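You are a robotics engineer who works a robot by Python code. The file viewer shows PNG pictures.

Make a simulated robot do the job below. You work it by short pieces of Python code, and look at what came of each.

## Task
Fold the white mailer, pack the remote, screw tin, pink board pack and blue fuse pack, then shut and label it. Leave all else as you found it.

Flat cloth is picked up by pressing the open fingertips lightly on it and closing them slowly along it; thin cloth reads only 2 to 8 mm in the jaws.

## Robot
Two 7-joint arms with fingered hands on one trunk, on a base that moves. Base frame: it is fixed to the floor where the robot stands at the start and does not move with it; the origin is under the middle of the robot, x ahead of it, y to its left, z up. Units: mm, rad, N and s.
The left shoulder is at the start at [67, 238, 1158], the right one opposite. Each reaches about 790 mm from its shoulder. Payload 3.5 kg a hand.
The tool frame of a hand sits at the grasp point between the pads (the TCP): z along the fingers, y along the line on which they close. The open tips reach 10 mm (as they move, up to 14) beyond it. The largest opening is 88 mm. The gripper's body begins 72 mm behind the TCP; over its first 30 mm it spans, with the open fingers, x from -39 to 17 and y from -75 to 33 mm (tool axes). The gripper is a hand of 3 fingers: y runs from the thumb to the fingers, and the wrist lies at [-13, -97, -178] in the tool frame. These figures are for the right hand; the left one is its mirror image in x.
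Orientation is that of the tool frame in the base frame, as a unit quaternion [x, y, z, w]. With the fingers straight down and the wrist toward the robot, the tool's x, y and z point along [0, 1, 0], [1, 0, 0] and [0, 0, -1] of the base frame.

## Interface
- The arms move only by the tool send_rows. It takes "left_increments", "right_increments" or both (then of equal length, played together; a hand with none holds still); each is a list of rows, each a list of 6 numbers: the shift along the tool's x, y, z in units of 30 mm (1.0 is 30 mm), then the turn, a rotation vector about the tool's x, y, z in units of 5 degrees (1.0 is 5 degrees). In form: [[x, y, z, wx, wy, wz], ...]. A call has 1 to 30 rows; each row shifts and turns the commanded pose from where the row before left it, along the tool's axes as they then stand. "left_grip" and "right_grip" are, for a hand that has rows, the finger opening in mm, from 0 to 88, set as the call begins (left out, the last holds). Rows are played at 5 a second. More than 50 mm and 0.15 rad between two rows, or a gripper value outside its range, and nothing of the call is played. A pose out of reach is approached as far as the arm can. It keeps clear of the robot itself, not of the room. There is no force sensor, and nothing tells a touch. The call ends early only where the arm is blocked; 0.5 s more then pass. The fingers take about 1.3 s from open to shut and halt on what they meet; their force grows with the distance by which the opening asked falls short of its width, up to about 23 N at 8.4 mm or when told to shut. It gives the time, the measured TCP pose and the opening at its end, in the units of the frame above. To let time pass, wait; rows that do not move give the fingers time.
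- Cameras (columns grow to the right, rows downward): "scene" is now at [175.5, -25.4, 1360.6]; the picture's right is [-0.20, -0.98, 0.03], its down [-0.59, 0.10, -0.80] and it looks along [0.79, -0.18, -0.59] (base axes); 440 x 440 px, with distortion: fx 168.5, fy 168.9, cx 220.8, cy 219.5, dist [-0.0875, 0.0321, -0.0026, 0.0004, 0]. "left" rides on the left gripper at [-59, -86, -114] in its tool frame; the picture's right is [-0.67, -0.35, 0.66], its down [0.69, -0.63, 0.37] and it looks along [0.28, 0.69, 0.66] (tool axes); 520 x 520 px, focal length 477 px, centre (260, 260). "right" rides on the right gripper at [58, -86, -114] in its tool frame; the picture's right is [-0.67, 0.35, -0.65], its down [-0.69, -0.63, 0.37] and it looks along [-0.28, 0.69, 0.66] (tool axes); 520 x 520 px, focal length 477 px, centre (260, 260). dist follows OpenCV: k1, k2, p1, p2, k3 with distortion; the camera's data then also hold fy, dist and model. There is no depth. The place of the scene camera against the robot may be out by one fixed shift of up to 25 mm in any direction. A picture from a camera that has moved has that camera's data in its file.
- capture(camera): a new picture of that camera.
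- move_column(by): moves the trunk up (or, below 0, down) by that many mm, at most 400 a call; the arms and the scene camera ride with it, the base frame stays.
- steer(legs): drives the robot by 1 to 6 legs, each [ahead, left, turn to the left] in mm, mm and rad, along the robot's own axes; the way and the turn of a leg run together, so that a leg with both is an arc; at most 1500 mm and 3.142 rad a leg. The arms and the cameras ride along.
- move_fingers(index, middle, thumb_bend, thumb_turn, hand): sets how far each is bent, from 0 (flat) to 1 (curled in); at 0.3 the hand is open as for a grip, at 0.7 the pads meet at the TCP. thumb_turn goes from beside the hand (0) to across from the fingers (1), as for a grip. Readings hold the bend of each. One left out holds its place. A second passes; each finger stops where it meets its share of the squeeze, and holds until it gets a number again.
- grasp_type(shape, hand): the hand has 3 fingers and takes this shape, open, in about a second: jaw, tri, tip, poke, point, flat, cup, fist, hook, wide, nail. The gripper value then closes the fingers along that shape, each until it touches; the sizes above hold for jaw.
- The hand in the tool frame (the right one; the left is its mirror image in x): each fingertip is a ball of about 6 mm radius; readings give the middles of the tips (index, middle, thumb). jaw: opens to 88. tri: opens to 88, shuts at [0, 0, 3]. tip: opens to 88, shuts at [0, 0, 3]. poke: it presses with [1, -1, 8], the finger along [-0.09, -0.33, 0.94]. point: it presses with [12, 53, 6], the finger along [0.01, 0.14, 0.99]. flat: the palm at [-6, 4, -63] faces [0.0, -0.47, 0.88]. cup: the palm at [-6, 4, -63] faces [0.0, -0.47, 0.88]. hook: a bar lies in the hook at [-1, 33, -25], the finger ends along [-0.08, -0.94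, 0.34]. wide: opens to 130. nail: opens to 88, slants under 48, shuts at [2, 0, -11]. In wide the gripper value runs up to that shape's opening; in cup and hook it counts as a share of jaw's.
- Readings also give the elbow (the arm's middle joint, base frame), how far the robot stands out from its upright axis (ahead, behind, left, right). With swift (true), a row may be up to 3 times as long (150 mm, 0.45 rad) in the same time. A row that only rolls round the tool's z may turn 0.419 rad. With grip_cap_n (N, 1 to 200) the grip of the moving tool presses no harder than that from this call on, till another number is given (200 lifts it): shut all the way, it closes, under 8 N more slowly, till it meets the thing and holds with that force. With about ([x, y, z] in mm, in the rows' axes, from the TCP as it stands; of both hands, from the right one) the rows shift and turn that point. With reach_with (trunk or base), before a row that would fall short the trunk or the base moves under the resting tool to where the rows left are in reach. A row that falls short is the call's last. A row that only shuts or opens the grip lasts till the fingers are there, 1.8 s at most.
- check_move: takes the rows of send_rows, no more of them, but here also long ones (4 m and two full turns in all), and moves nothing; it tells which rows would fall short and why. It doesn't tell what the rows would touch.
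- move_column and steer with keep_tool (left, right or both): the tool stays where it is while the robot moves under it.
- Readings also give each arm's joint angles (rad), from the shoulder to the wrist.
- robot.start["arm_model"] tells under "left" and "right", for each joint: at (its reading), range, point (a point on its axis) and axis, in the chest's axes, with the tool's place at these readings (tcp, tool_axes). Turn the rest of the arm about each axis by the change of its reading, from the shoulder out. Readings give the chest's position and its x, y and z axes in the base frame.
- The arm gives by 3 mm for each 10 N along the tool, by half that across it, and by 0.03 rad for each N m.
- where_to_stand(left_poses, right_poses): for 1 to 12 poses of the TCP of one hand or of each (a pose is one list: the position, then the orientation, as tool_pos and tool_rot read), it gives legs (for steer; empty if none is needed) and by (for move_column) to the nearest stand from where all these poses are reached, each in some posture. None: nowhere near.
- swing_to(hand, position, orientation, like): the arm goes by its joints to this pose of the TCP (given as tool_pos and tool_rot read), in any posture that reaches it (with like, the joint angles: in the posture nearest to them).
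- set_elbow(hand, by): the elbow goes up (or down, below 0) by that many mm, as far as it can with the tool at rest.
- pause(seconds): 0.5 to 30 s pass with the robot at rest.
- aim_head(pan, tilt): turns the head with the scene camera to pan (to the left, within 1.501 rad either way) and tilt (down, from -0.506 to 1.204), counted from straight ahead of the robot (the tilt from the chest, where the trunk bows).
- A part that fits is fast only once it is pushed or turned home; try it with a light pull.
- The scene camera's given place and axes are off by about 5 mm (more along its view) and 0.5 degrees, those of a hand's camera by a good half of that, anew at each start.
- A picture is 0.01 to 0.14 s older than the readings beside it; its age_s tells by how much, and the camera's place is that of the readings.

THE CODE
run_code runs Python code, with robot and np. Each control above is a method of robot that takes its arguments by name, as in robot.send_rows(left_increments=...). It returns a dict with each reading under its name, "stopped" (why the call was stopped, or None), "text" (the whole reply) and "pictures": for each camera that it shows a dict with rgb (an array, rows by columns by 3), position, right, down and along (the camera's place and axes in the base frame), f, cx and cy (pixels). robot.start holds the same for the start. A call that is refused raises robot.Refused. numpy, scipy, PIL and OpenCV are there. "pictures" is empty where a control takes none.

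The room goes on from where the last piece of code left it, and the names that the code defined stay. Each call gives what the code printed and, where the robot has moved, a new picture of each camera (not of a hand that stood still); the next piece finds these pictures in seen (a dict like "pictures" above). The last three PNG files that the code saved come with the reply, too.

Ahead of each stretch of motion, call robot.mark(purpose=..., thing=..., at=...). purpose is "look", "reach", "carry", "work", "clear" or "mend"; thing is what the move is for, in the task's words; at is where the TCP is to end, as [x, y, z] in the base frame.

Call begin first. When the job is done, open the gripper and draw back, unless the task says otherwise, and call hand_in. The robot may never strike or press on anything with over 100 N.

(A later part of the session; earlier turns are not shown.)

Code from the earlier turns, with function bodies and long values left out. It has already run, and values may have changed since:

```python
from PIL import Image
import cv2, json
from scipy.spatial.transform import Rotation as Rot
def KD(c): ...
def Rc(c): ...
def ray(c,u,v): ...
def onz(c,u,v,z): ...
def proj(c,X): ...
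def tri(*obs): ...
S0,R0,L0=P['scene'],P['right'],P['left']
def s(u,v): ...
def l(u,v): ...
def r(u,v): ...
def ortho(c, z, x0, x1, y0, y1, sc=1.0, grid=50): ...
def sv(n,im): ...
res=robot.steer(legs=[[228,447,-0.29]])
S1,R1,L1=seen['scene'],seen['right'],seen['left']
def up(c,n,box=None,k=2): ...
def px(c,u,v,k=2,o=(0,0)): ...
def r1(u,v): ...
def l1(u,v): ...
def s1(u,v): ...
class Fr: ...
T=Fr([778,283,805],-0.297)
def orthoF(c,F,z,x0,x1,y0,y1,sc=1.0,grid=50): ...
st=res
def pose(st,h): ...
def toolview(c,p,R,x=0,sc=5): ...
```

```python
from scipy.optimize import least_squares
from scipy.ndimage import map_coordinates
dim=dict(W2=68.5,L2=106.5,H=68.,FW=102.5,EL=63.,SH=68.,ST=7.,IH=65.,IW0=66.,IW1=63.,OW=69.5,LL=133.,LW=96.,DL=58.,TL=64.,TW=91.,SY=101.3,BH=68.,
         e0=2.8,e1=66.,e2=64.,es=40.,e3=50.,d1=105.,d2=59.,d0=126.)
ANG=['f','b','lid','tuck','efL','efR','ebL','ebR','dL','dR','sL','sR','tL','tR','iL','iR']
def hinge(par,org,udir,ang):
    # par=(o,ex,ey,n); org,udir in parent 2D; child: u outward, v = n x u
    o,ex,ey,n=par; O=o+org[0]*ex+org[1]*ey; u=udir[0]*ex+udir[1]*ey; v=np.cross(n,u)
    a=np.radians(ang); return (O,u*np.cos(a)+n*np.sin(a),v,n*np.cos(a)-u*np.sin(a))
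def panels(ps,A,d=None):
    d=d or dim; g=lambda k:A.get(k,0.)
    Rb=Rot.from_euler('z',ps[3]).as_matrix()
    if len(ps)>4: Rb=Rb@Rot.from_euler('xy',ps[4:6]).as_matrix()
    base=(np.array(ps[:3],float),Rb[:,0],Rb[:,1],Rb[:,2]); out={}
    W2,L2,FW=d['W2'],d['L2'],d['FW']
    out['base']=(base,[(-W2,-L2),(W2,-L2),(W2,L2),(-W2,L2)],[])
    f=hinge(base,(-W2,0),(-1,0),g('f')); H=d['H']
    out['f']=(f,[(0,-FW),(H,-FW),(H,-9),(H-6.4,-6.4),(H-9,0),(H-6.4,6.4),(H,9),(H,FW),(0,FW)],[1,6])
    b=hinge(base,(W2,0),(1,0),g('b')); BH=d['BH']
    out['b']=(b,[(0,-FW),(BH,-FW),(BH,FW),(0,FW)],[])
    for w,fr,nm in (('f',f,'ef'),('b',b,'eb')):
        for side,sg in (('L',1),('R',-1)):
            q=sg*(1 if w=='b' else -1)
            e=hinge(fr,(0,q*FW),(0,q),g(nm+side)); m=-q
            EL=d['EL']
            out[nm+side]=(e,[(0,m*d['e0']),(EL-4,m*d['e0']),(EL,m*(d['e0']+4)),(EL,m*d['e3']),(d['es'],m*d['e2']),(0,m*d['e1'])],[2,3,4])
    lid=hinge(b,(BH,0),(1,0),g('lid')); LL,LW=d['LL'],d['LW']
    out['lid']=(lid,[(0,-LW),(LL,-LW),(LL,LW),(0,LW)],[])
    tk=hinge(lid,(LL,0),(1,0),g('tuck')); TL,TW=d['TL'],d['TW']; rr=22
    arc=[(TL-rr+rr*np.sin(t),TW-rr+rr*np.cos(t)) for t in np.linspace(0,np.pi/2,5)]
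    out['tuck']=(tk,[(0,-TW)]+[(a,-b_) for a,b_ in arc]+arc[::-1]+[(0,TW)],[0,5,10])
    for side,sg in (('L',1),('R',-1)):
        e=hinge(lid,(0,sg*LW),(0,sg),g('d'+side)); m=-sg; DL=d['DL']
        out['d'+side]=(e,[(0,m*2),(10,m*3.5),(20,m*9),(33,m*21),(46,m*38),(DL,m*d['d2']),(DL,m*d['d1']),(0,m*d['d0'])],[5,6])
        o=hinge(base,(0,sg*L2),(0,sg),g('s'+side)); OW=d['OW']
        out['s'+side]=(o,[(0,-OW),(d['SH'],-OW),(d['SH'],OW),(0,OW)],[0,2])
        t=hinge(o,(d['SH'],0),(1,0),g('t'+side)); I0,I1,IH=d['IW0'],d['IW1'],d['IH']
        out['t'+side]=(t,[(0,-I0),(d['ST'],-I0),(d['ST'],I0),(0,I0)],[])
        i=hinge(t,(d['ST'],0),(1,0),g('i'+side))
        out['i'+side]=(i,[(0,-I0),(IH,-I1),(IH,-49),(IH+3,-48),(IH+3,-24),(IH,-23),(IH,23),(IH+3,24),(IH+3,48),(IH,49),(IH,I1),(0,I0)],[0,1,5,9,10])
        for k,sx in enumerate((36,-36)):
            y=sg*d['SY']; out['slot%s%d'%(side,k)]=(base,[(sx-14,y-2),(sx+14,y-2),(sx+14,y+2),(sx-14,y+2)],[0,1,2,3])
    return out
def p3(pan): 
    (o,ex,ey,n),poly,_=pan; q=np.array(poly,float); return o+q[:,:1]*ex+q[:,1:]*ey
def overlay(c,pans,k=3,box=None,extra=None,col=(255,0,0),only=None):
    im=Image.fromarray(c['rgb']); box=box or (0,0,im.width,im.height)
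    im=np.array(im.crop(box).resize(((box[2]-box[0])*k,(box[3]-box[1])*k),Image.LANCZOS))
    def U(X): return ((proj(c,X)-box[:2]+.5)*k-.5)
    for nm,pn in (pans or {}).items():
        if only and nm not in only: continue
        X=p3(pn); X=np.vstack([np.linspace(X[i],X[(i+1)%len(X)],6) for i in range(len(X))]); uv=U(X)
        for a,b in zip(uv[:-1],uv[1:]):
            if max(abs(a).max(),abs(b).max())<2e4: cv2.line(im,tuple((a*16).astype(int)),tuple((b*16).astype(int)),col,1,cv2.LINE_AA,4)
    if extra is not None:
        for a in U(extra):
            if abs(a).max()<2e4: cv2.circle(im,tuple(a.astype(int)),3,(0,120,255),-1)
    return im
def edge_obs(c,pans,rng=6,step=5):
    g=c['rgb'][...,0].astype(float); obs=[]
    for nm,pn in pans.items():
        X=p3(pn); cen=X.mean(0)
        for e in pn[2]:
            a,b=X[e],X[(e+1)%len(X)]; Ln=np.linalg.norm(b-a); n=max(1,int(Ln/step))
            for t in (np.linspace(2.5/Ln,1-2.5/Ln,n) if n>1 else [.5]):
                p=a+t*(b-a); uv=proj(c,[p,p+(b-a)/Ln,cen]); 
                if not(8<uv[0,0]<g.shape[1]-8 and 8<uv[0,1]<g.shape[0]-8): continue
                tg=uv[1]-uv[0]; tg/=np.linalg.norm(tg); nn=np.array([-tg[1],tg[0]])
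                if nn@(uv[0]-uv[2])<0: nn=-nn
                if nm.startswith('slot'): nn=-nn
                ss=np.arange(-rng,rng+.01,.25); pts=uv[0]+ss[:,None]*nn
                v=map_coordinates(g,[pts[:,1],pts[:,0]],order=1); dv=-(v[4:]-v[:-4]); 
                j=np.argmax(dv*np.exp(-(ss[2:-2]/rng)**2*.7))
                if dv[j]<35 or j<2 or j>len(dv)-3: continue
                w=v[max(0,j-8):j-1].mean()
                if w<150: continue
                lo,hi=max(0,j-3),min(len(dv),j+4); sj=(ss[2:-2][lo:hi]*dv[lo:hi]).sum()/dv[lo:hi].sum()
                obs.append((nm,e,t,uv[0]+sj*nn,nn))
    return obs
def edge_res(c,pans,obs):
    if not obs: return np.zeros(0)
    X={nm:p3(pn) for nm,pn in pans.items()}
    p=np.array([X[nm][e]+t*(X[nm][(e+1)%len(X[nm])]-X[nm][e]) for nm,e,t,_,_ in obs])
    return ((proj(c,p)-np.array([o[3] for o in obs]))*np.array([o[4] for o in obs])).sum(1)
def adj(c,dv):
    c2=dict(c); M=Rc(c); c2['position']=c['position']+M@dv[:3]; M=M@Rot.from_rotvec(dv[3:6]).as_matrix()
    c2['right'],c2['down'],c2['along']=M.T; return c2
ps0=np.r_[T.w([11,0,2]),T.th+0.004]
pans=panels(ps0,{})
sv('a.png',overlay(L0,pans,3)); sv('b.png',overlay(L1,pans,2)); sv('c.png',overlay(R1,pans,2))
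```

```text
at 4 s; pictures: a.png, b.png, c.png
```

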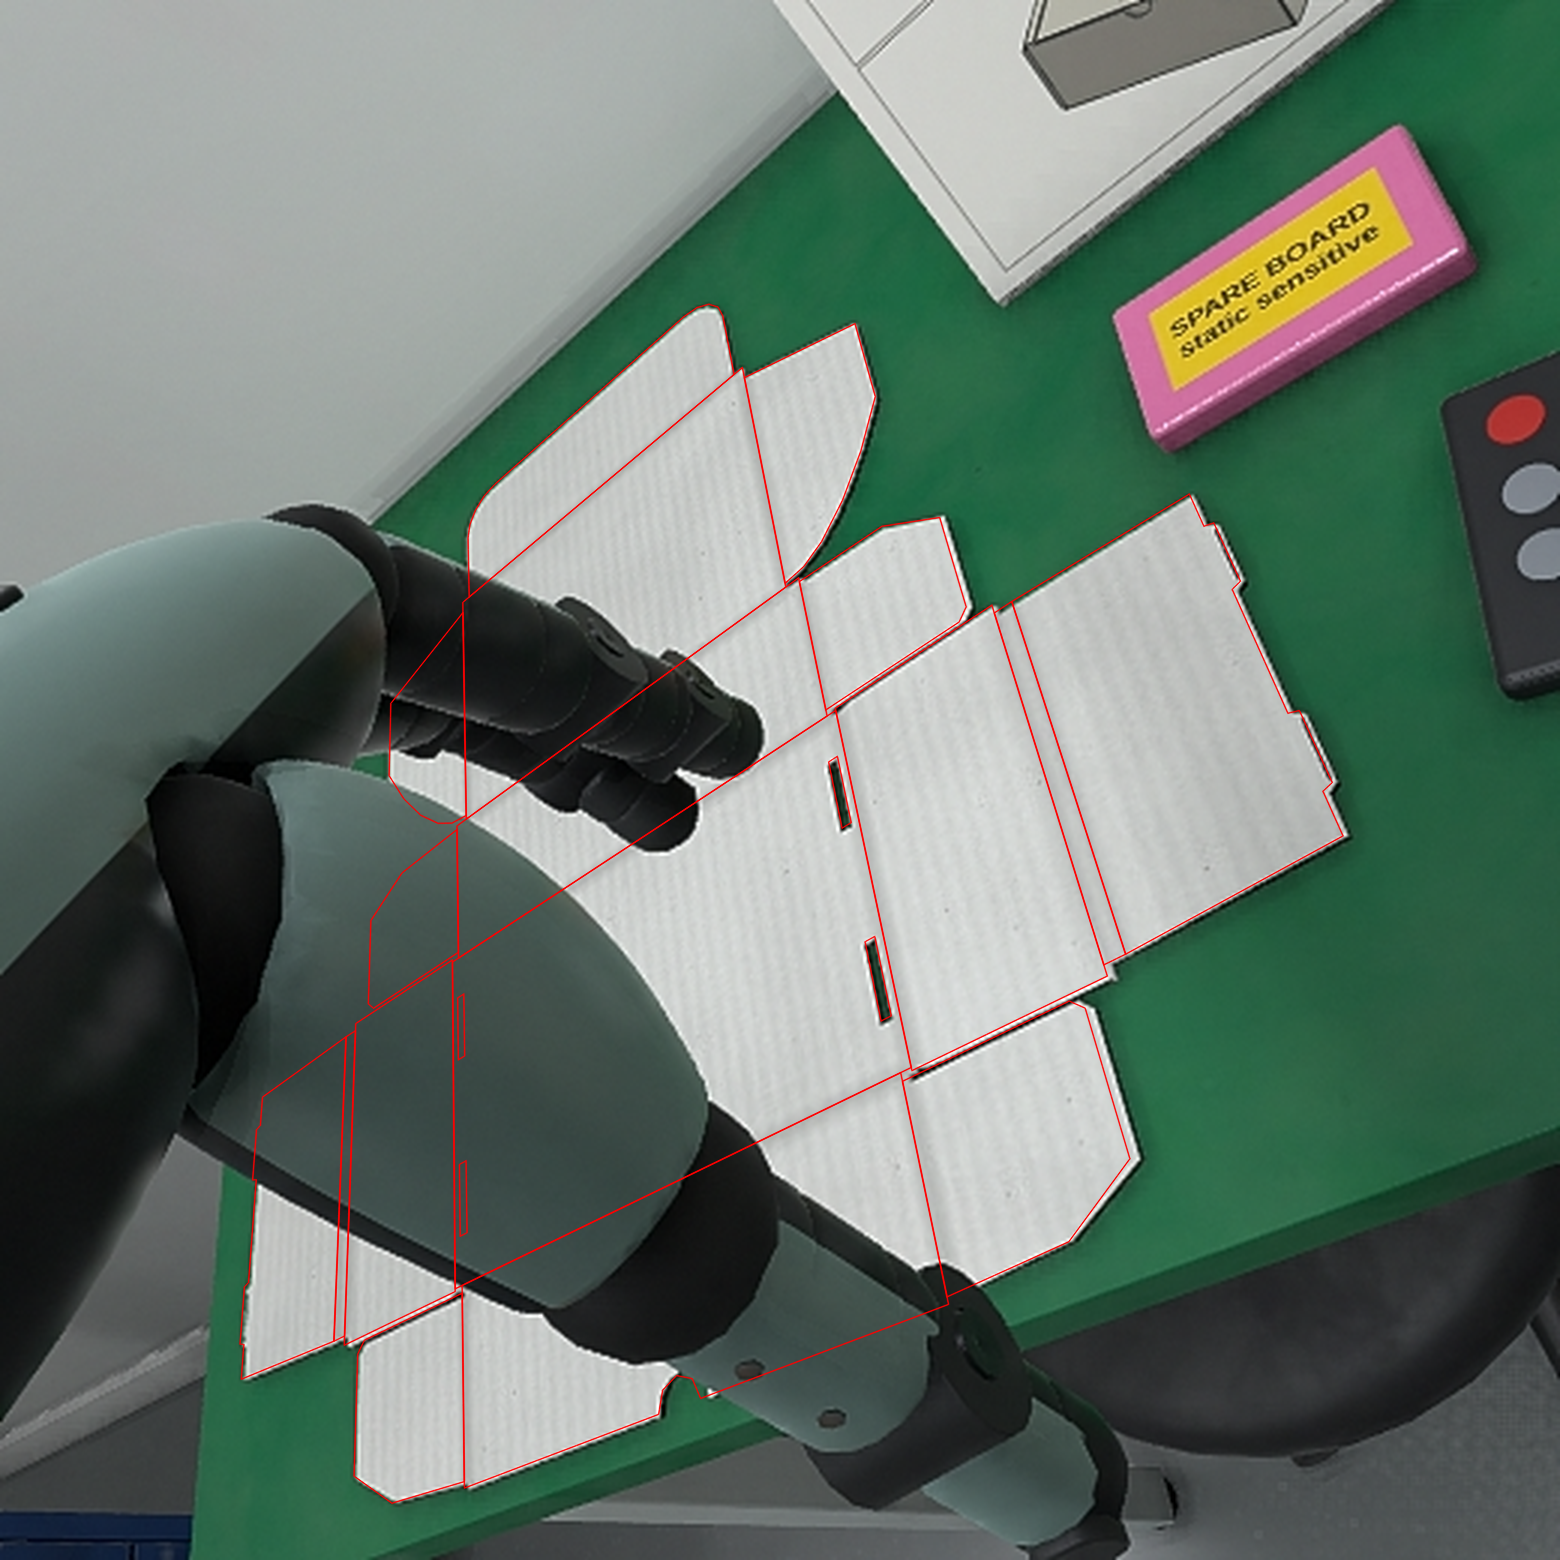

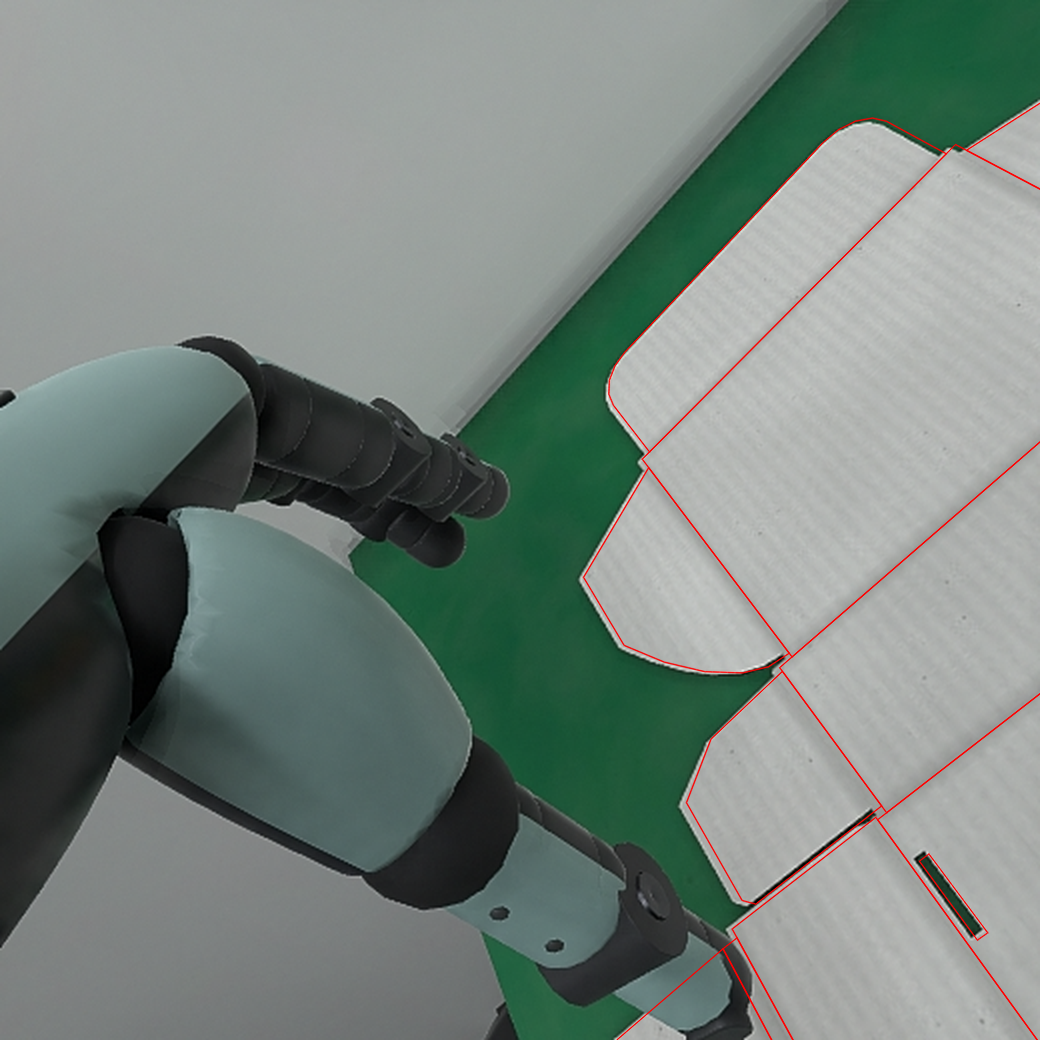

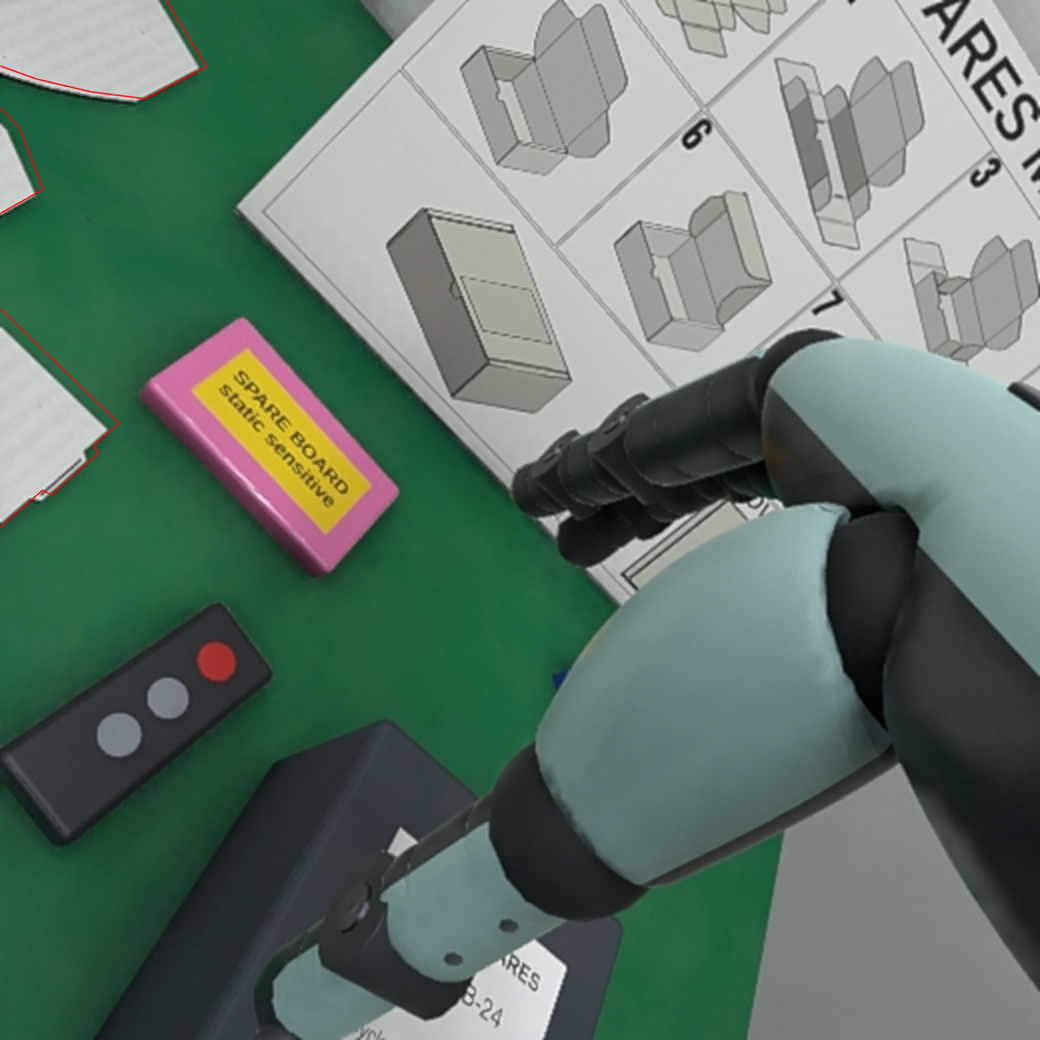

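```python
dk=list(dim.keys()); d00=dict(dim)
def fit0(views,ps,A,it=3,rngs=(7,4,3),dsig=1.5):
    # views: list of (cam, name)
    names=['left','right','scene']
    x=np.r_[ps,[A.get(k,0) for k in ANG],[dim[k] for k in dk],np.zeros(18),np.zeros(6*len(views))]
    def un(x):
        ps=x[:4];A=dict(zip(ANG,x[4:20]));d=dict(zip(dk,x[20:20+len(dk)]));m=x[20+len(dk):38+len(dk)].reshape(3,6);v=x[38+len(dk):].reshape(-1,6)
        cams=[adj(c,m[names.index(n)]+v[i]) for i,(c,n) in enumerate(views)]
        return ps,A,d,m,v,cams
    ms=np.array([[2.5,2.5,3,.005,.005,.005]]*2+[[15,15,15,.009,.009,.009]]); vs=np.array([1,1,1,.001,.001,.001])
    for rg in rngs:
        ps,A,d,m,v,cams=un(x); pn=panels(ps,A,d); O=[edge_obs(c,pn,rg if n!='scene' else max(2.5,rg*.6),5 if n!='scene' else 8) for c,(_,n) in zip(cams,views)]
        def f(x):
            ps,A,d,m,v,cams=un(x); pn=panels(ps,A,d)
            r=np.concatenate([edge_res(c,pn,o) for c,o in zip(cams,O)])/0.4
            r=r/np.sqrt(np.sqrt(1+(r/1.5)**2))
            return np.r_[r,x[4:20]/6,(x[20:20+len(dk)]-[d00[k] for k in dk])/dsig,(m/ms).ravel(),(v/vs).ravel(),np.minimum(0,[p3(q)[:,2].min()-ps[2] for q in pn.values()])/.3]
        sol=least_squares(f,x,x_scale='jac',max_nfev=25); x=sol.x
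        ps,A,d,m,v,cams=un(x); pn=panels(ps,A,d)
        print([(len(o),round(float(np.median(abs(edge_res(c,pn,o)))),2)) for c,o in zip(cams,O) if o])
    cov=np.linalg.pinv(sol.jac.T@sol.jac); sd=np.sqrt(np.diag(cov))
    print('pose',T.l(ps[:3]),ps[2],round(ps[3],4),sd[:3]); print({k:(round(A[k],1),round(s_,1)) for k,s_ in zip(ANG,sd[4:20])}); print({k:round(d[k],1) for k in dk})
    print(m[:,:3],np.degrees(m[:,3:])*10)
    return un(x)
# pre-shift the scene pictures by the offset seen in the rectified views
def shifted(c,dv): c2=dict(c); c2['position']=c['position']+dv; return c2
Rh=Rot.from_euler('z',T.th).as_matrix()
S1s=shifted(S1,Rh@np.array([14,14,0.]))
out=fit0([(L0,'left'),(L1,'left'),(R1,'right'),(S1s,'scene')],ps0,{})
pn=panels(out[0],out[1],out[2])
for k in ('f','efL','efR','ebL','ebR','iL','iR','dL','dR','tuck','lid','sL','sR'): print(k,(p3(pn[k])[:,2]-out[0][2]).max().round(1))
sv('a.png',overlay(out[5][0],pn,3)); sv('b.png',overlay(out[5][3],pn,8,(130,220,280,350)))
```

```text
[(267, 0.1), (117, 0.08), (30, 0.06), (168, 0.18)]
[(266, 0.08), (115, 0.06), (30, 0.04), (169, 0.17)]
[(266, 0.08), (115, 0.06), (30, 0.03), (169, 0.18)]
pose [10.8  1.3 -1.1] 803.8662558652231 -0.2952 [2.1 2.  2.4]
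{'f': (np.float64(-0.0), np.float64(0.1)), 'b': (np.float64(-0.0), np.float64(0.1)), 'lid': (np.float64(0.2), np.float64(0.3)), 'tuck': (np.float64(-0.3), np.float64(0.9)), 'efL': (np.float64(0.1), np.float64(0.4)), 'efR': (np.float64(0.1), np.float64(0.4)), 'ebL': (np.float64(-0.1), np.float64(0.2)), 'ebR': (np.float64(0.4), np.float64(0.3)), 'dL': (np.float64(-0.0), np.float64(0.4)), 'dR': (np.float64(0.1), np.float64(0.4)), 'sL': (np.float64(0.2), np.float64(0.4)), 'sR': (np.float64(-0.0), np.float64(0.2)), 'tL': (np.float64(-0.5), np.float64(3.4)), 'tR': (np.float64(0.5), np.float64(2.0)), 'iL': (np.float64(0.3), np.float64(3.6)), 'iR': (np.float64(-0.4), np.float64(2.2))}
{'W2': np.float64(68.6), 'L2': np.float64(107.0), 'H': np.float64(68.1), 'FW': np.float64(103.7), 'EL': np.float64(64.4), 'SH': np.float64(68.5), 'ST': np.float64(7.5), 'IH': np.float64(65.5), 'IW0': np.float64(65.7), 'IW1': np.float64(62.8), 'OW': np.float64(69.7), 'LL': np.float64(132.2), 'LW': np.float64(96.7), 'DL': np.float64(58.5), 'TL': np.float64(63.3), 'TW': np.float64(91.6), 'SY': np.float64(100.6), 'BH': np.float64(68.2), 'e0': np.float64(2.8), 'e1': np.float64(66.1), 'e2': np.float64(63.5), 'es': np.float64(39.7), 'e3': np.float64(50.2), 'd1': np.float64(105.5), 'd2': np.float64(59.0), 'd0': np.float64(126.5)}
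[[ 0.8 -0.4 -0.5]
 [ 1.  -1.1  2. ]
 [ 1.7  1.1 -2.3]] [[-1.2  0.9  2.9]
 [-1.3  0.8 -0.6]
 [ 1.5 -3.3  0.6]]
f 0.0
efL 0.1
efR 0.1
ebL -0.0
ebR 0.5
iL 0.2
iR 0.2
dL 0.4
dR 0.5
tuck 0.4
lid 0.4
sL 0.2
sR 0.0
at 4 s; pictures: a.png, b.png
```

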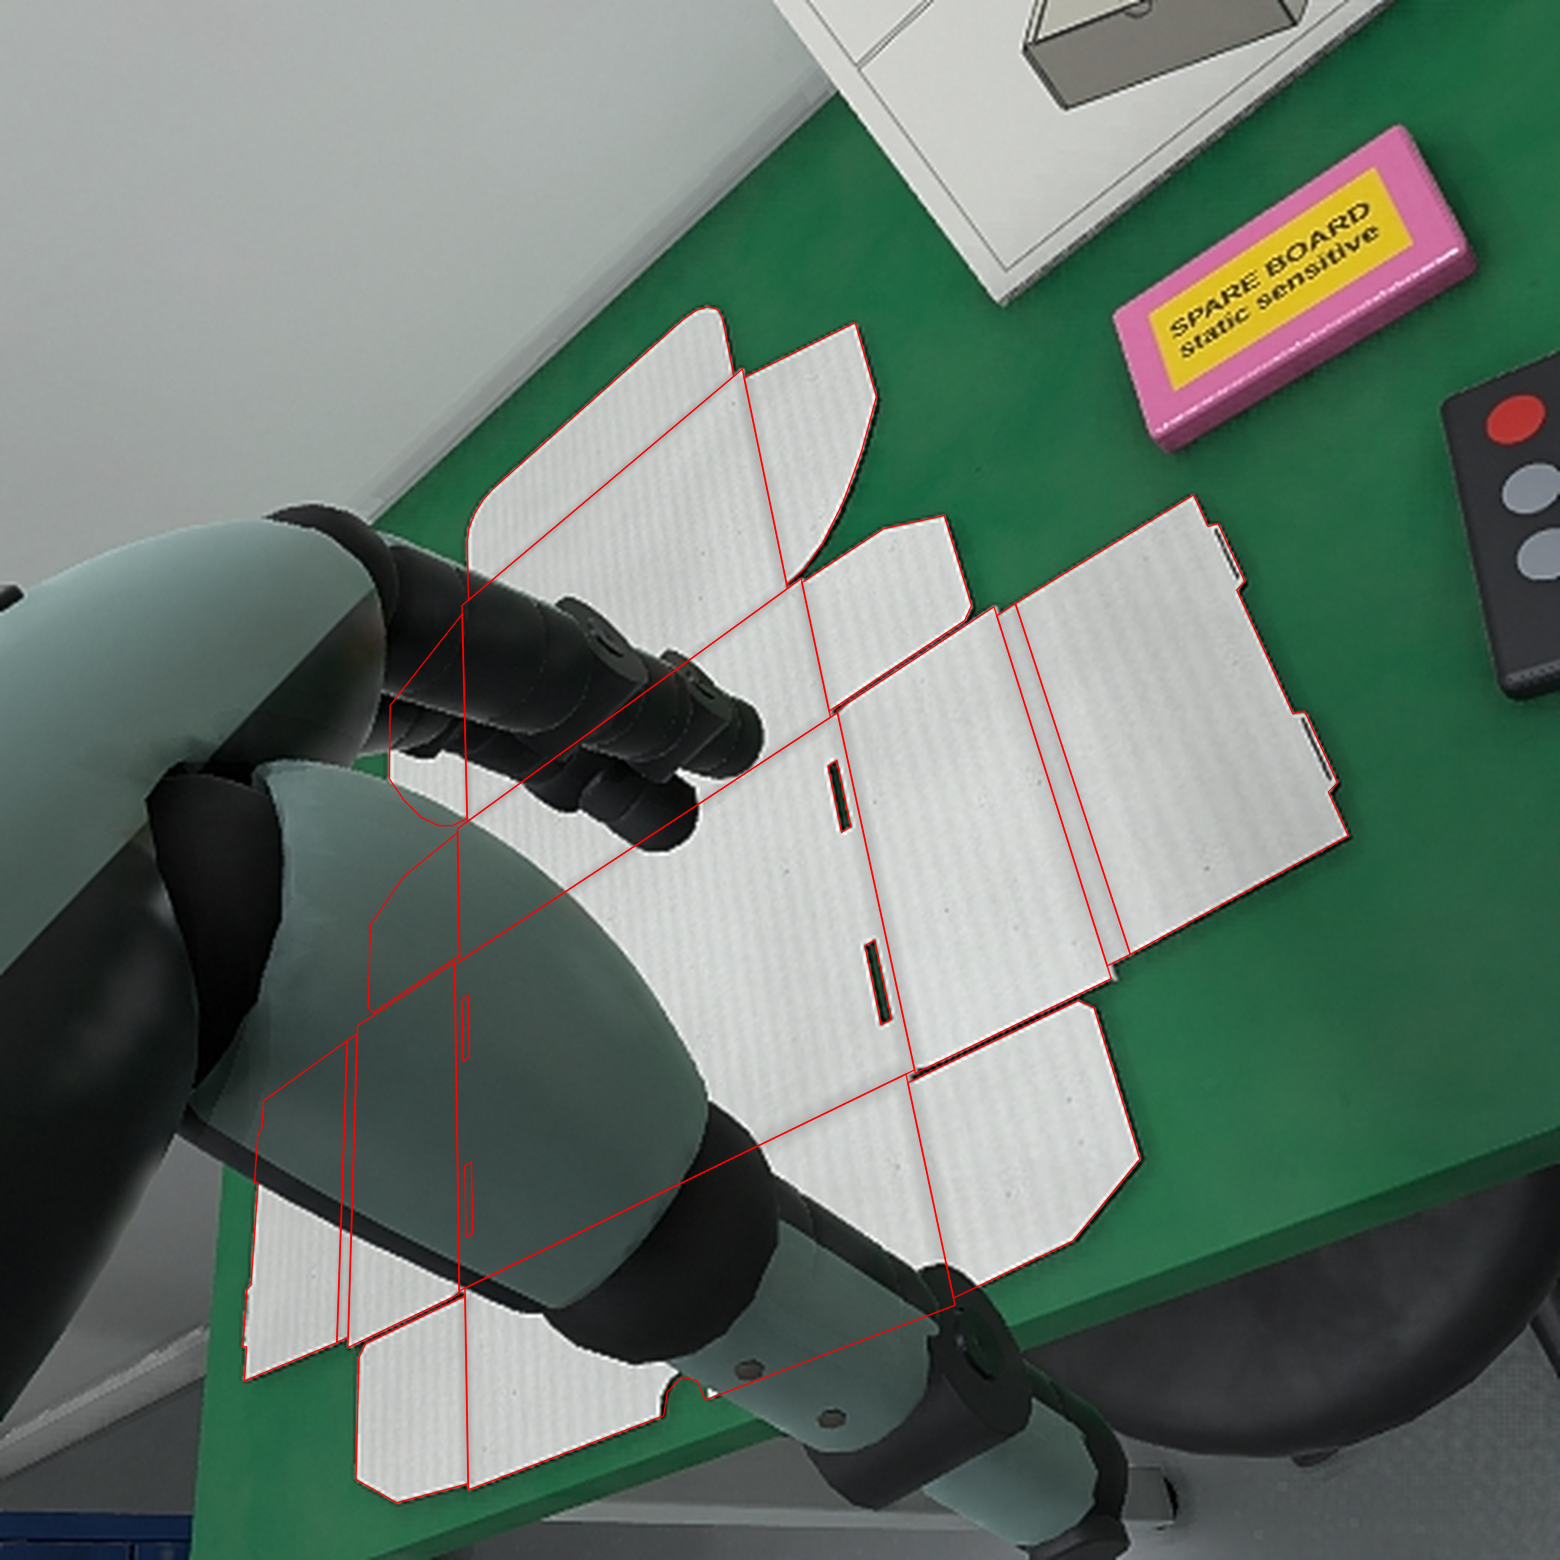

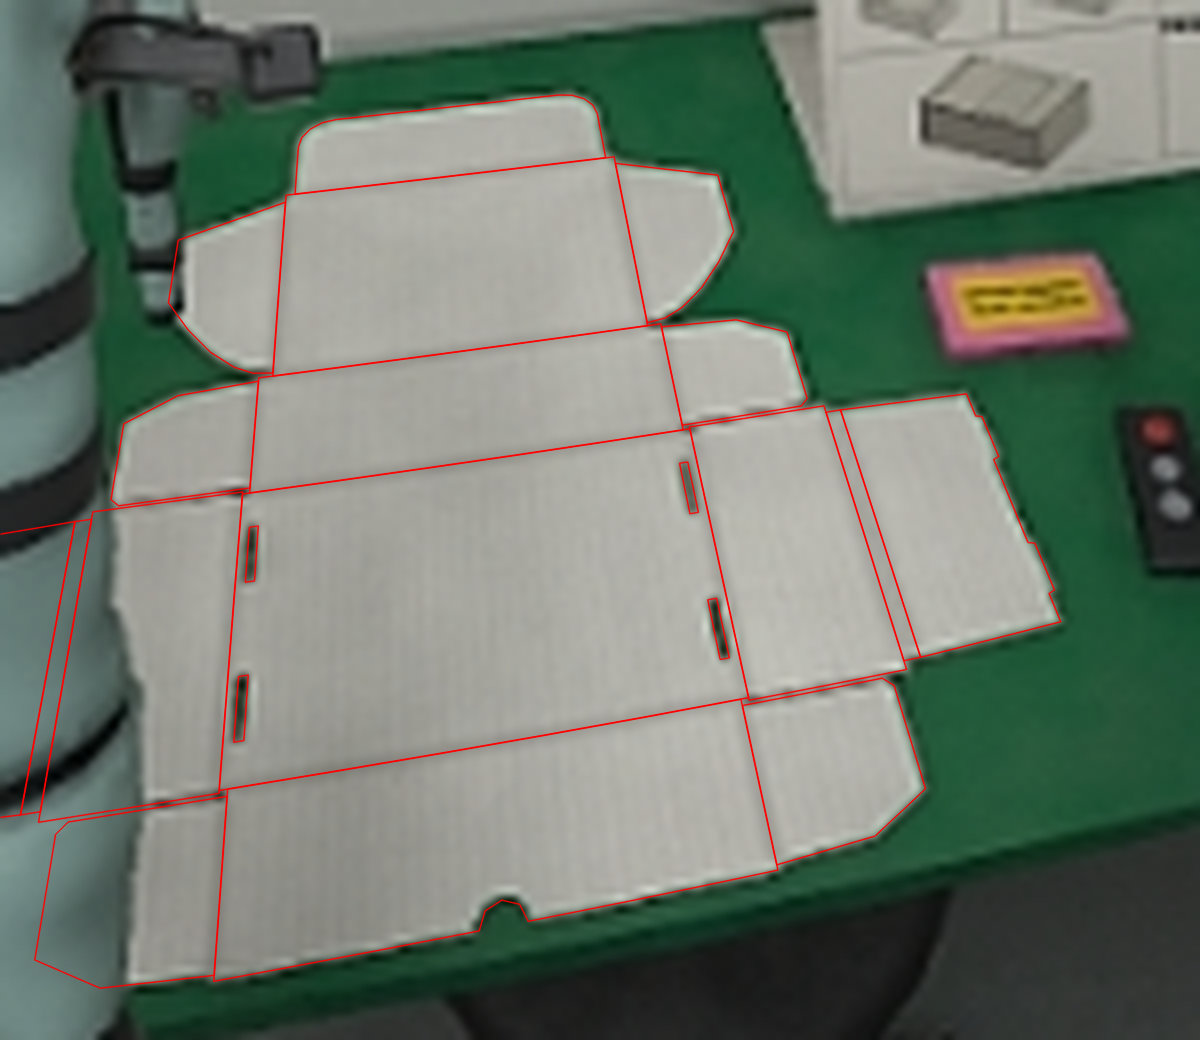

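```python
dim.update({k:float(v) for k,v in out[2].items()})
MOUNT={'left':out[3][0].copy(),'right':out[3][1].copy(),'scene':out[3][2].copy()}
SSH=Rh@np.array([14,14,0.])
T=Fr(out[0][:3],out[0][3])     # table frame: origin = first place of the base's middle, top face
print(T.o,T.th)
AM=robot.start['arm_model']
def fk(h,q):
    m=AM[h]; R=np.eye(3); t=np.zeros(3); pts=[];axs=[]
    for i in range(7):
        p=R@np.array(m['point'][i])+t; a=R@np.array(m['axis'][i]); a/=np.linalg.norm(a); pts.append(p);axs.append(a)
        Ri=Rot.from_rotvec(a*(q[i]-m['at'][i])).as_matrix(); R=Ri@R; t=Ri@(t-p)+p
    U,_,Vt=np.linalg.svd(np.array(m['tool_axes']).T)
    return R@np.array(m['tcp'])+t,R@(U@Vt),np.array(pts),np.array(axs)
def chest(st): 
    U,_,Vt=np.linalg.svd(np.array(st['chest axes']).T); return np.array(st['chest position'],float),U@Vt
def ik(h,p,R,q0,ch,it=60):
    cp,cR=ch; p=cR.T@(p-cp); R=cR.T@R; q=np.array(q0,float); rg=np.array(AM[h]['range']); lo,hi=rg[:,0]+.04,rg[:,1]-.04
    for _ in range(it):
        pp,RR,pts,ax=fk(h,q); e=np.r_[(p-pp)/300,Rot.from_matrix(R@RR.T).as_rotvec()]
        if np.linalg.norm(e)<5e-4: break
        J=np.vstack([np.cross(ax,pp-pts).T/300,ax.T]); w=np.clip(np.minimum(q-lo,hi-q)/.4,.02,1)
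        dq=w*(J.T@np.linalg.solve((J*w)@J.T+1e-3*np.eye(6),e)); dq*=min(1,.3/abs(dq).max()); q=np.clip(q+dq,lo,hi)
    return q,np.linalg.norm(e[:3])*300,np.degrees(np.linalg.norm(e[3:])),pts@cR.T+cp
R_DOWN=np.array([[0,1,0],[1,0,0],[0,0,-1.]])
def ori(yaw=0,pitch=0,roll=0,F=None):
    # pitch>0: fingers swing toward tool +y ; roll>0: fingers swing toward the left of that heading; degrees, in frame F
    F=F or T
    return F.R@Rot.from_euler('z',yaw,degrees=True).as_matrix()@Rot.from_euler('y',-pitch,degrees=True).as_matrix()@Rot.from_euler('x',roll,degrees=True).as_matrix()@R_DOWN
CMD={h:pose(st,h) for h in ('left','right')}
def incs(p0,R0,path):
    rows=[]
    for p,R in path:
        rows.append([float(v) for v in np.r_[R0.T@(p-p0)/30,np.degrees(Rot.from_matrix(R0.T@R).as_rotvec())/5]]); p0,R0=p,R
    return rows
def chk(h,path,start=None):
    s0=start or CMD[h]
    r=robot.check_move(**{h+'_increments':incs(*s0,path)}); return r['text']
for h in ('left','right'):
    cp,cR=chest(st); p,R,_,_=fk(h,st[h+'_joint angles']); print(h,T.l(cR@p+cp),T.l(st[h+'_tool_pos']))
print('robot',T.l([*st['robot x, y, heading'][:2],0]))
print(chk('left',[(T.w([0,40,10]),ori(-90))]))
print(chk('right',[(T.w([310,-40,10]),ori(0,15))]))
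print(chk('right',[(T.w([260,-40,10]),ori(0,15))]))
print(chk('right',[(T.w([220,-40,10]),ori(0,0))]))
print(chk('right',[(T.w([220,-140,10]),ori(90,0))]))
```

```text
[788.7 281.1 803.9] -0.2952037307636819
left [ 31.1  84.2 228.9] [ 34.6  82.8 225.1]
right [ -66.3 -330.   204.3] [ -62.9 -330.7  200.8]
robot [-521.2  -18.9 -803.9]
every row is in reach
left fingertips at the last pose, as now bent (base frame): [[781.0, 275.0, 813.0], [794.0, 270.0, 812.0], [814.0, 369.0, 814.0]]
right hand would fall short: row 1 (row 1: the arm is stretched; short by 102.0 mm and 0.052 rad; the last pose is in reach with the trunk moved by -150.0 mm; with reach_with the robot looks for a place from which the rows are in reach)
right fingertips at the last pose, as now bent (base frame): [[1120.0, 144.0, 826.0], [1117.0, 131.0, 826.0], [1027.0, 168.0, 802.0]]
right hand would fall short: row 1 (row 1: the arm is stretched; short by 51.0 mm and 0.035 rad; the last pose is in reach with the trunk moved by -150.0 mm; with reach_with the robot looks for a place from which the rows are in reach)
right fingertips at the last pose, as now bent (base frame): [[1072.0, 159.0, 826.0], [1069.0, 145.0, 826.0], [979.0, 182.0, 802.0]]
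right hand would fall short: row 1 (row 1: the arm is stretched; short by 43.0 mm and 0.0 rad; the last pose is in reach with the trunk moved by -150.0 mm; with reach_with the robot looks for a place from which the rows are in reach)
right fingertips at the last pose, as now bent (base frame): [[1035.0, 170.0, 814.0], [1032.0, 157.0, 813.0], [939.0, 194.0, 815.0]]
right hand would fall short: row 1 (row 1: the arm is stretched; short by 92.0 mm and 0.367 rad; the last pose is in reach with the trunk moved by -200.0 mm; with reach_with the robot looks for a place from which the rows are in reach)
right fingertips at the last pose, as now bent (base frame): [[967.0, 132.0, 814.0], [981.0, 129.0, 813.0], [943.0, 36.0, 815.0]]
at 4 s; pictures: scene
```

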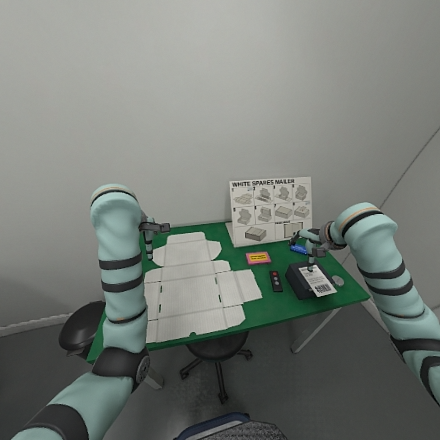

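```python
from scipy.spatial.transform import Slerp
HS=('left','right')
def ang(Ra,Rb): return np.linalg.norm(Rot.from_matrix(Ra.T@Rb).as_rotvec())
def dense(start,wps,v,w,smooth):
    W=[start]+list(wps); cost=[max(np.linalg.norm(b[0]-a[0])/v,ang(a[1],b[1])/w,1e-3) for a,b in zip(W[:-1],W[1:])]
    t=np.r_[0,np.cumsum(cost)]; tt=np.linspace(0,t[-1],400)
    Pp=np.stack([np.interp(tt,t,[x[0][i] for x in W]) for i in range(3)],1)
    Q=Slerp(t,Rot.from_matrix(np.array([x[1] for x in W])))(np.clip(tt,0,t[-1])).as_quat()
    for i in range(1,len(Q)):
        if Q[i]@Q[i-1]<0: Q[i]*=-1
    k=int(min(150,smooth/t[-1]*400/2))
    if k>0:
        def sm(A):
            B=np.vstack([2*A[0]-A[k:0:-1],A,2*A[-1]-A[-2:-k-2:-1]]); ker=np.ones(2*k+1)/(2*k+1)
            return np.stack([np.convolve(B[:,i],ker,'valid') for i in range(A.shape[1])],1)
        Pp,Q=sm(Pp),sm(Q)
    return Pp,Q,t[-1]
def nrows(h,wps,v=38,w=0.135,start=None): return int(np.ceil(dense(start or CMD[h],wps,v,w,0)[2]))+1
def path(h,wps,v=38,w=0.135,n=None,smooth=2,start=None):
    Pp,Q,c=dense(start or CMD[h],wps,v,w,smooth); n=n or int(np.ceil(c))+1
    sp=np.ones(n)
    if n>2: sp[0]=.6; sp[-1]=.4
    u=np.cumsum(sp)/sp.sum()*399; ii=np.arange(400)
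    return [(np.array([np.interp(a,ii,Pp[:,i]) for i in range(3)]),Rot.from_quat([np.interp(a,ii,Q[:,i]) for i in range(4)]).as_matrix()) for a in u]
def both(lw,rw,v=38,w=0.135):
    n=max(nrows('left',lw,v,w),nrows('right',rw,v,w)); return path('left',lw,v,w,n),path('right',rw,v,w,n)
def tips(h,s_=None):
    s_=s_ or st; p,R=pose(s_,h); return np.array(s_[h+'_fingertips'])@R.T+p
def report(hs=HS):
    for h in hs:
        p,R=pose(st,h); e=T.R.T@(p-CMD[h][0]); er=np.degrees(T.R.T@Rot.from_matrix(R@CMD[h][1].T).as_rotvec())
        print(h,'T',T.l(p),'err',e,er,'open',st[h+'_opening'],st[h+'_shape'],st[h+'_bend'],'\n   tips',st[h+'_fingertips'],'->',T.l(tips(h)).round(1).tolist(),'\n   q',np.round(st[h+'_joint angles'],2).tolist(),'elbow',T.l(st[h+'_elbow']))
def upd(r):
    global st
    st={**st,**r}
    if r.get('stopped'): print('STOPPED:',r['stopped'])
    return r
def run(L=None,R=None,lg=None,rg=None,quiet=False,**kw):
    n=max(len(L or []),len(R or [])); Pz={}
    if L: Pz['left']=L+[L[-1]]*(n-len(L))
    if R: Pz['right']=R+[R[-1]]*(n-len(R))
    for i in range(0,n,30):
        a={h+'_increments':incs(*CMD[h],Pz[h][i:i+30]) for h in Pz}
        if i==0:
            if lg is not None: a['left_grip']=lg
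            if rg is not None: a['right_grip']=rg
        r=upd(robot.send_rows(**a,**kw))
        for h in Pz: CMD[h]=Pz[h][i:i+30][-1]
        if r.get('stopped'):
            print(r['text'][:600])
            for h in Pz: CMD[h]=pose(st,h)
            break
    if not quiet: print('t',st['time']); report(tuple(Pz))
    return r
def mark(purpose,thing,p): robot.mark(purpose=purpose,thing=thing,at=[round(float(x),1) for x in p])
def cal(c,name):
    if name=='scene': c=shifted(c,SSH)
    return adj(c,MOUNT[name])
def at(tipT,R,off,F=None): return ((F or T).w(tipT)-R@np.array(off,float),R)
def chkq(h,pth,start=None): print(h,len(pth),chk(h,pth[:30],start).split('\n')[0][:400])
Lh=path('left',[(T.w([0,62,35]),ori(-90))]); chkq('left',Lh)
chkq('left',Lh+[(T.w([0,62,8]),ori(-90)),(T.w([-100,62,8]),ori(-90)),(T.w([-100,62,8]),ori(-90,0,20))])
FT=[-9,89,-16]
for yaw in (50,65,80):
    Rr=ori(yaw,25)
    chkq('right',path('right',[at([-250,-100,90],Rr,FT)])+[at([-255,-60,-18],Rr,FT),at([-222,-50,-18],Rr,FT),at([-200,-50,30],Rr,FT),at([-150,-50,45],Rr,FT)])
    q,e1,e2,pts=ik('right',*at([-222,-50,-18],Rr,FT),st['right_joint angles'],chest(st)); print(q.round(2).tolist(),e1,T.l(pts[3]),T.l(pts[5]))
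print(chk('right',[(T.w([212,-30,10]),ori(10,15))]))
```

```text
left 13 every row is in reach
left 16 every row is in reach
right 15 right hand would fall short: row 4, 5, 6, 7, 8, 9, 10, 11, 12, 13, 14, 15 (row 4: joint 4 at its end (1 is at the shoulder); short by 33.0 mm and 0.087 rad; another posture of the arm reaches the last pose; with reach_with the robot looks for a place from which the rows are in reach)
[-0.51, 0.31, -0.41, 2.18, 1.06, -0.72, -0.79] 0.0550532539235438 [-635.4 -332.9  105.7] [-371.4 -233.8   50.1]
right 14 right hand would fall short: row 4, 5, 6, 7, 8, 9, 10, 11 (row 4: joint 4 at its end (1 is at the shoulder); short by 23.0 mm and 0.087 rad; another posture of the arm reaches the last pose; with reach_with the robot looks for a place from which the rows are in reach)
[-0.42, 0.03, -0.1, 2.11, 1.46, -1.42, -0.95] 0.0004751649780098118 [-604.7 -262.    78.4] [-318.7 -266.3   50.1]
right 16 every row is in reach
[-0.22, -0.03, 0.04, 1.99, 1.68, -1.89, -0.87] 0.0002758768617384133 [-544.9 -251.2   56.8] [-259.5 -283.9   50.1]
every row is in reach
right fingertips at the last pose, as now bent (base frame): [[1030.0, 191.0, 827.0], [1030.0, 177.0, 826.0], [934.0, 198.0, 802.0]]
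at 4 s; pictures: scene
```

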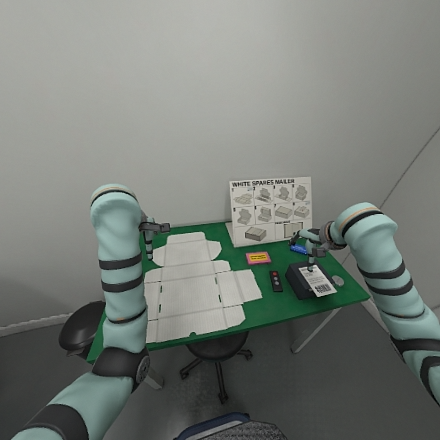

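```python
WR={'right':[-13,-97,-178],'left':[13,-97,-178]}
lw=[(T.w([0,62,38]),ori(-90))]
rw=[at([-230,-350,270],ori(35,8),WR['right']),at([-310,-310,170],ori(68,20),WR['right'])]
Lp,Rp=both(lw,rw)
chkq('left',Lp); t=chk('right',Rp); print(t); print([T.l(p[0]).round().tolist() for p in Rp])
if t.startswith('every'):
    mark('reach','white mailer',Lp[-1][0])
    run(Lp,Rp,lg=52)
```

```text
left 13 every row is in reach
every row is in reach
right fingertips at the last pose, as now bent (base frame): [[512.0, 242.0, 857.0], [524.0, 234.0, 856.0], [457.0, 166.0, 824.0]]
[[-71.0, -325.0, 191.0], [-83.0, -314.0, 176.0], [-96.0, -304.0, 160.0], [-109.0, -294.0, 144.0], [-121.0, -284.0, 128.0], [-135.0, -272.0, 113.0], [-153.0, -258.0, 100.0], [-173.0, -241.0, 88.0], [-194.0, -224.0, 76.0], [-215.0, -206.0, 64.0], [-236.0, -189.0, 52.0], [-257.0, -171.0, 41.0], [-265.0, -164.0, 36.0]]
t 7.8
left T [-1.3 62.5 39.6] err [-1.3  0.5  1.6] [-0.1 -0.   0.1] open 51.7 jaw [0.46, 0.46, 0.47, 1.0] 
   tips [[-4.1, 32.0, 4.1], [9.1, 32.3, 3.0], [0.2, -32.7, 3.2]] -> [[-5.4, 30.5, 35.6], [7.8, 30.2, 36.7], [-1.2, 95.2, 36.4]] 
   q [0.78, 0.24, -0.17, 1.42, 1.67, -2.07, -0.33] elbow [-249.9  253.   132.1]
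right T [-264.5 -163.3   36.9] err [0.6 0.9 1. ] [0.2 0.2 0. ] open 87.5 jaw [0.3, 0.3, 0.3, 0.97] 
   tips [[4.7, 49.3, 2.3], [-8.9, 50.6, 3.5], [0.5, -50.5, 0.7]] -> [[-251.2, -117.9, 51.7], [-238.0, -121.5, 51.0], [-282.7, -206.9, 18.9]] 
   q [-0.34, 0.21, 0.04, 2.48, 1.66, -1.77, -0.4] elbow [-581.7 -320.3   73.9]
at 8 s; pictures: scene, right, left
```

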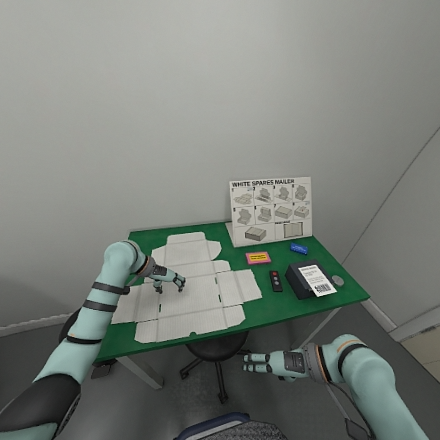

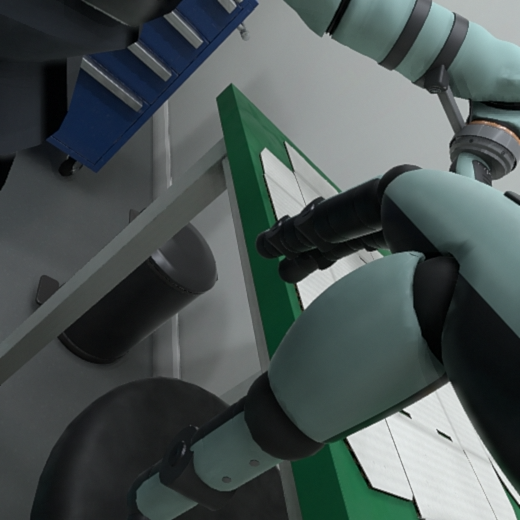

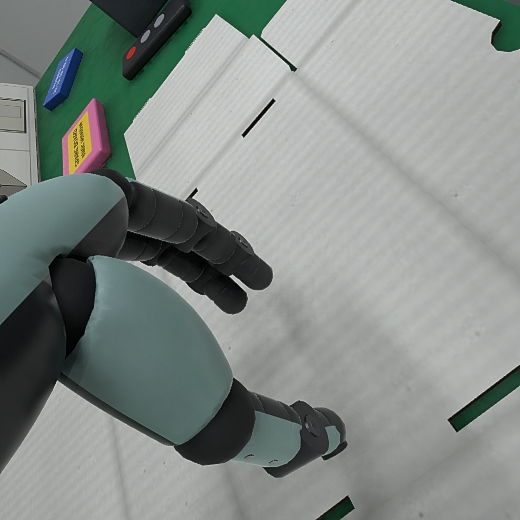

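```python
S2,R2,L2=seen['scene'],seen['right'],seen['left']; st2=dict(st)
def fit1(views,ps,rngs=(12,6,3)):
    names=['left','right','scene']
    x=np.r_[ps,[dim[k] for k in dk],MOUNT['left'],MOUNT['right'],MOUNT['scene'],np.zeros(6*len(views))]; nd=len(dk)
    def un(x):
        d=dict(zip(dk,x[4:4+nd]));m=x[4+nd:22+nd].reshape(3,6);v=x[22+nd:].reshape(-1,6)
        return x[:4],d,m,v,[adj(shifted(c,SSH) if n=='scene' else c,m[names.index(n)]+v[i]) for i,(c,n) in enumerate(views)]
    ms=np.array([[2.5,2.5,3,.005,.005,.005]]*2+[[15,15,15,.009,.009,.009]]); vs=np.array([.8,.8,.8,.001,.001,.001])
    for rg in rngs:
        ps,d,m,v,cams=un(x); pn=panels(ps,{},d); O=[edge_obs(c,pn,rg if n!='scene' else 2.5,5 if n!='scene' else 8) for c,(_,n) in zip(cams,views)]
        def f(x):
            ps,d,m,v,cams=un(x); pn=panels(ps,{},d)
            r=np.concatenate([edge_res(c,pn,o) for c,o in zip(cams,O)])/0.5
            r=r/np.sqrt(np.sqrt(1+(r/1.5)**2))
            return np.r_[r,(x[4:4+nd]-[d00[k] for k in dk])/1.5,(m/ms).ravel(),(v/vs).ravel()]
        sol=least_squares(f,x,x_scale='jac',max_nfev=20); x=sol.x
        ps,d,m,v,cams=un(x); pn=panels(ps,{},d)
        print([(len(o),round(float(np.median(abs(edge_res(c,pn,o)))),2)) for c,o in zip(cams,O) if o])
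    sd=np.sqrt(np.diag(np.linalg.pinv(sol.jac.T@sol.jac)))
    print('pose',T.l(ps[:3]),ps[2],round(ps[3],4),sd[:3]); print({k:round(float(d[k]),1) for k in dk}); print(m[:,:3],np.degrees(m[:,3:])*10); print(v[:,:3])
    return un(x)
o2=fit1([(L0,'left'),(L1,'left'),(L2,'left'),(R1,'right'),(R2,'right'),(S1,'scene'),(S2,'scene')],np.r_[T.o,T.th])
pn=panels(o2[0],{},o2[1])
sv('a.png',overlay(o2[4][2],pn,2,extra=tips('left'))); sv('b.png',overlay(o2[4][4],pn,2,extra=tips('right'))); sv('c.png',overlay(o2[4][6],pn,5,(90,210,370,400),extra=np.vstack([tips('left'),tips('right')])))
for h,c in (('left',L2),('right',R2)):
    p,R=pose(st,h); print(h,R.T@(c['position']-p))
```

```text
[(265, 0.12), (116, 0.07), (83, 0.12), (30, 0.07), (114, 0.3), (170, 0.18), (160, 0.17)]
[(271, 0.1), (117, 0.1), (84, 0.13), (30, 0.05), (125, 0.23), (172, 0.19), (167, 0.18)]
[(271, 0.1), (117, 0.07), (85, 0.13), (30, 0.05), (122, 0.23), (172, 0.19), (166, 0.18)]
pose [-2.4 -0.2 -2.1] 801.795069184685 -0.2948 [0.6 0.6 1.8]
{'W2': 69.3, 'L2': 107.3, 'H': 68.1, 'FW': 104.3, 'EL': 64.8, 'SH': 68.8, 'ST': 7.8, 'IH': 65.8, 'IW0': 66.0, 'IW1': 63.0, 'OW': 70.1, 'LL': 132.5, 'LW': 97.2, 'DL': 59.0, 'TL': 63.5, 'TW': 92.2, 'SY': 101.2, 'BH': 68.9, 'e0': 2.8, 'e1': 66.1, 'e2': 63.4, 'es': 40.0, 'e3': 50.2, 'd1': 105.7, 'd2': 59.0, 'd0': 126.7}
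[[ 1.9  0.9 -3.1]
 [ 1.1  1.7 -0.5]
 [ 3.   3.  -5.9]] [[-1.5  1.2  3.2]
 [-2.1  2.8 -1.4]
 [ 1.6 -3.3  0.2]]
[[ 0.1  0.5  0.5]
 [ 0.6  0.  -0.2]
 [-0.6 -0.4 -0.5]
 [-0.9 -0.2  0.1]
 [ 1.   0.3 -0.1]
 [-0.1 -0.  -0.1]
 [ 0.2  0.1  0.1]]
left [ -59.7  -85.3 -114.6]
right [  60.8  -85.4 -113.9]
at 8 s; pictures: a.png, b.png, c.png
```

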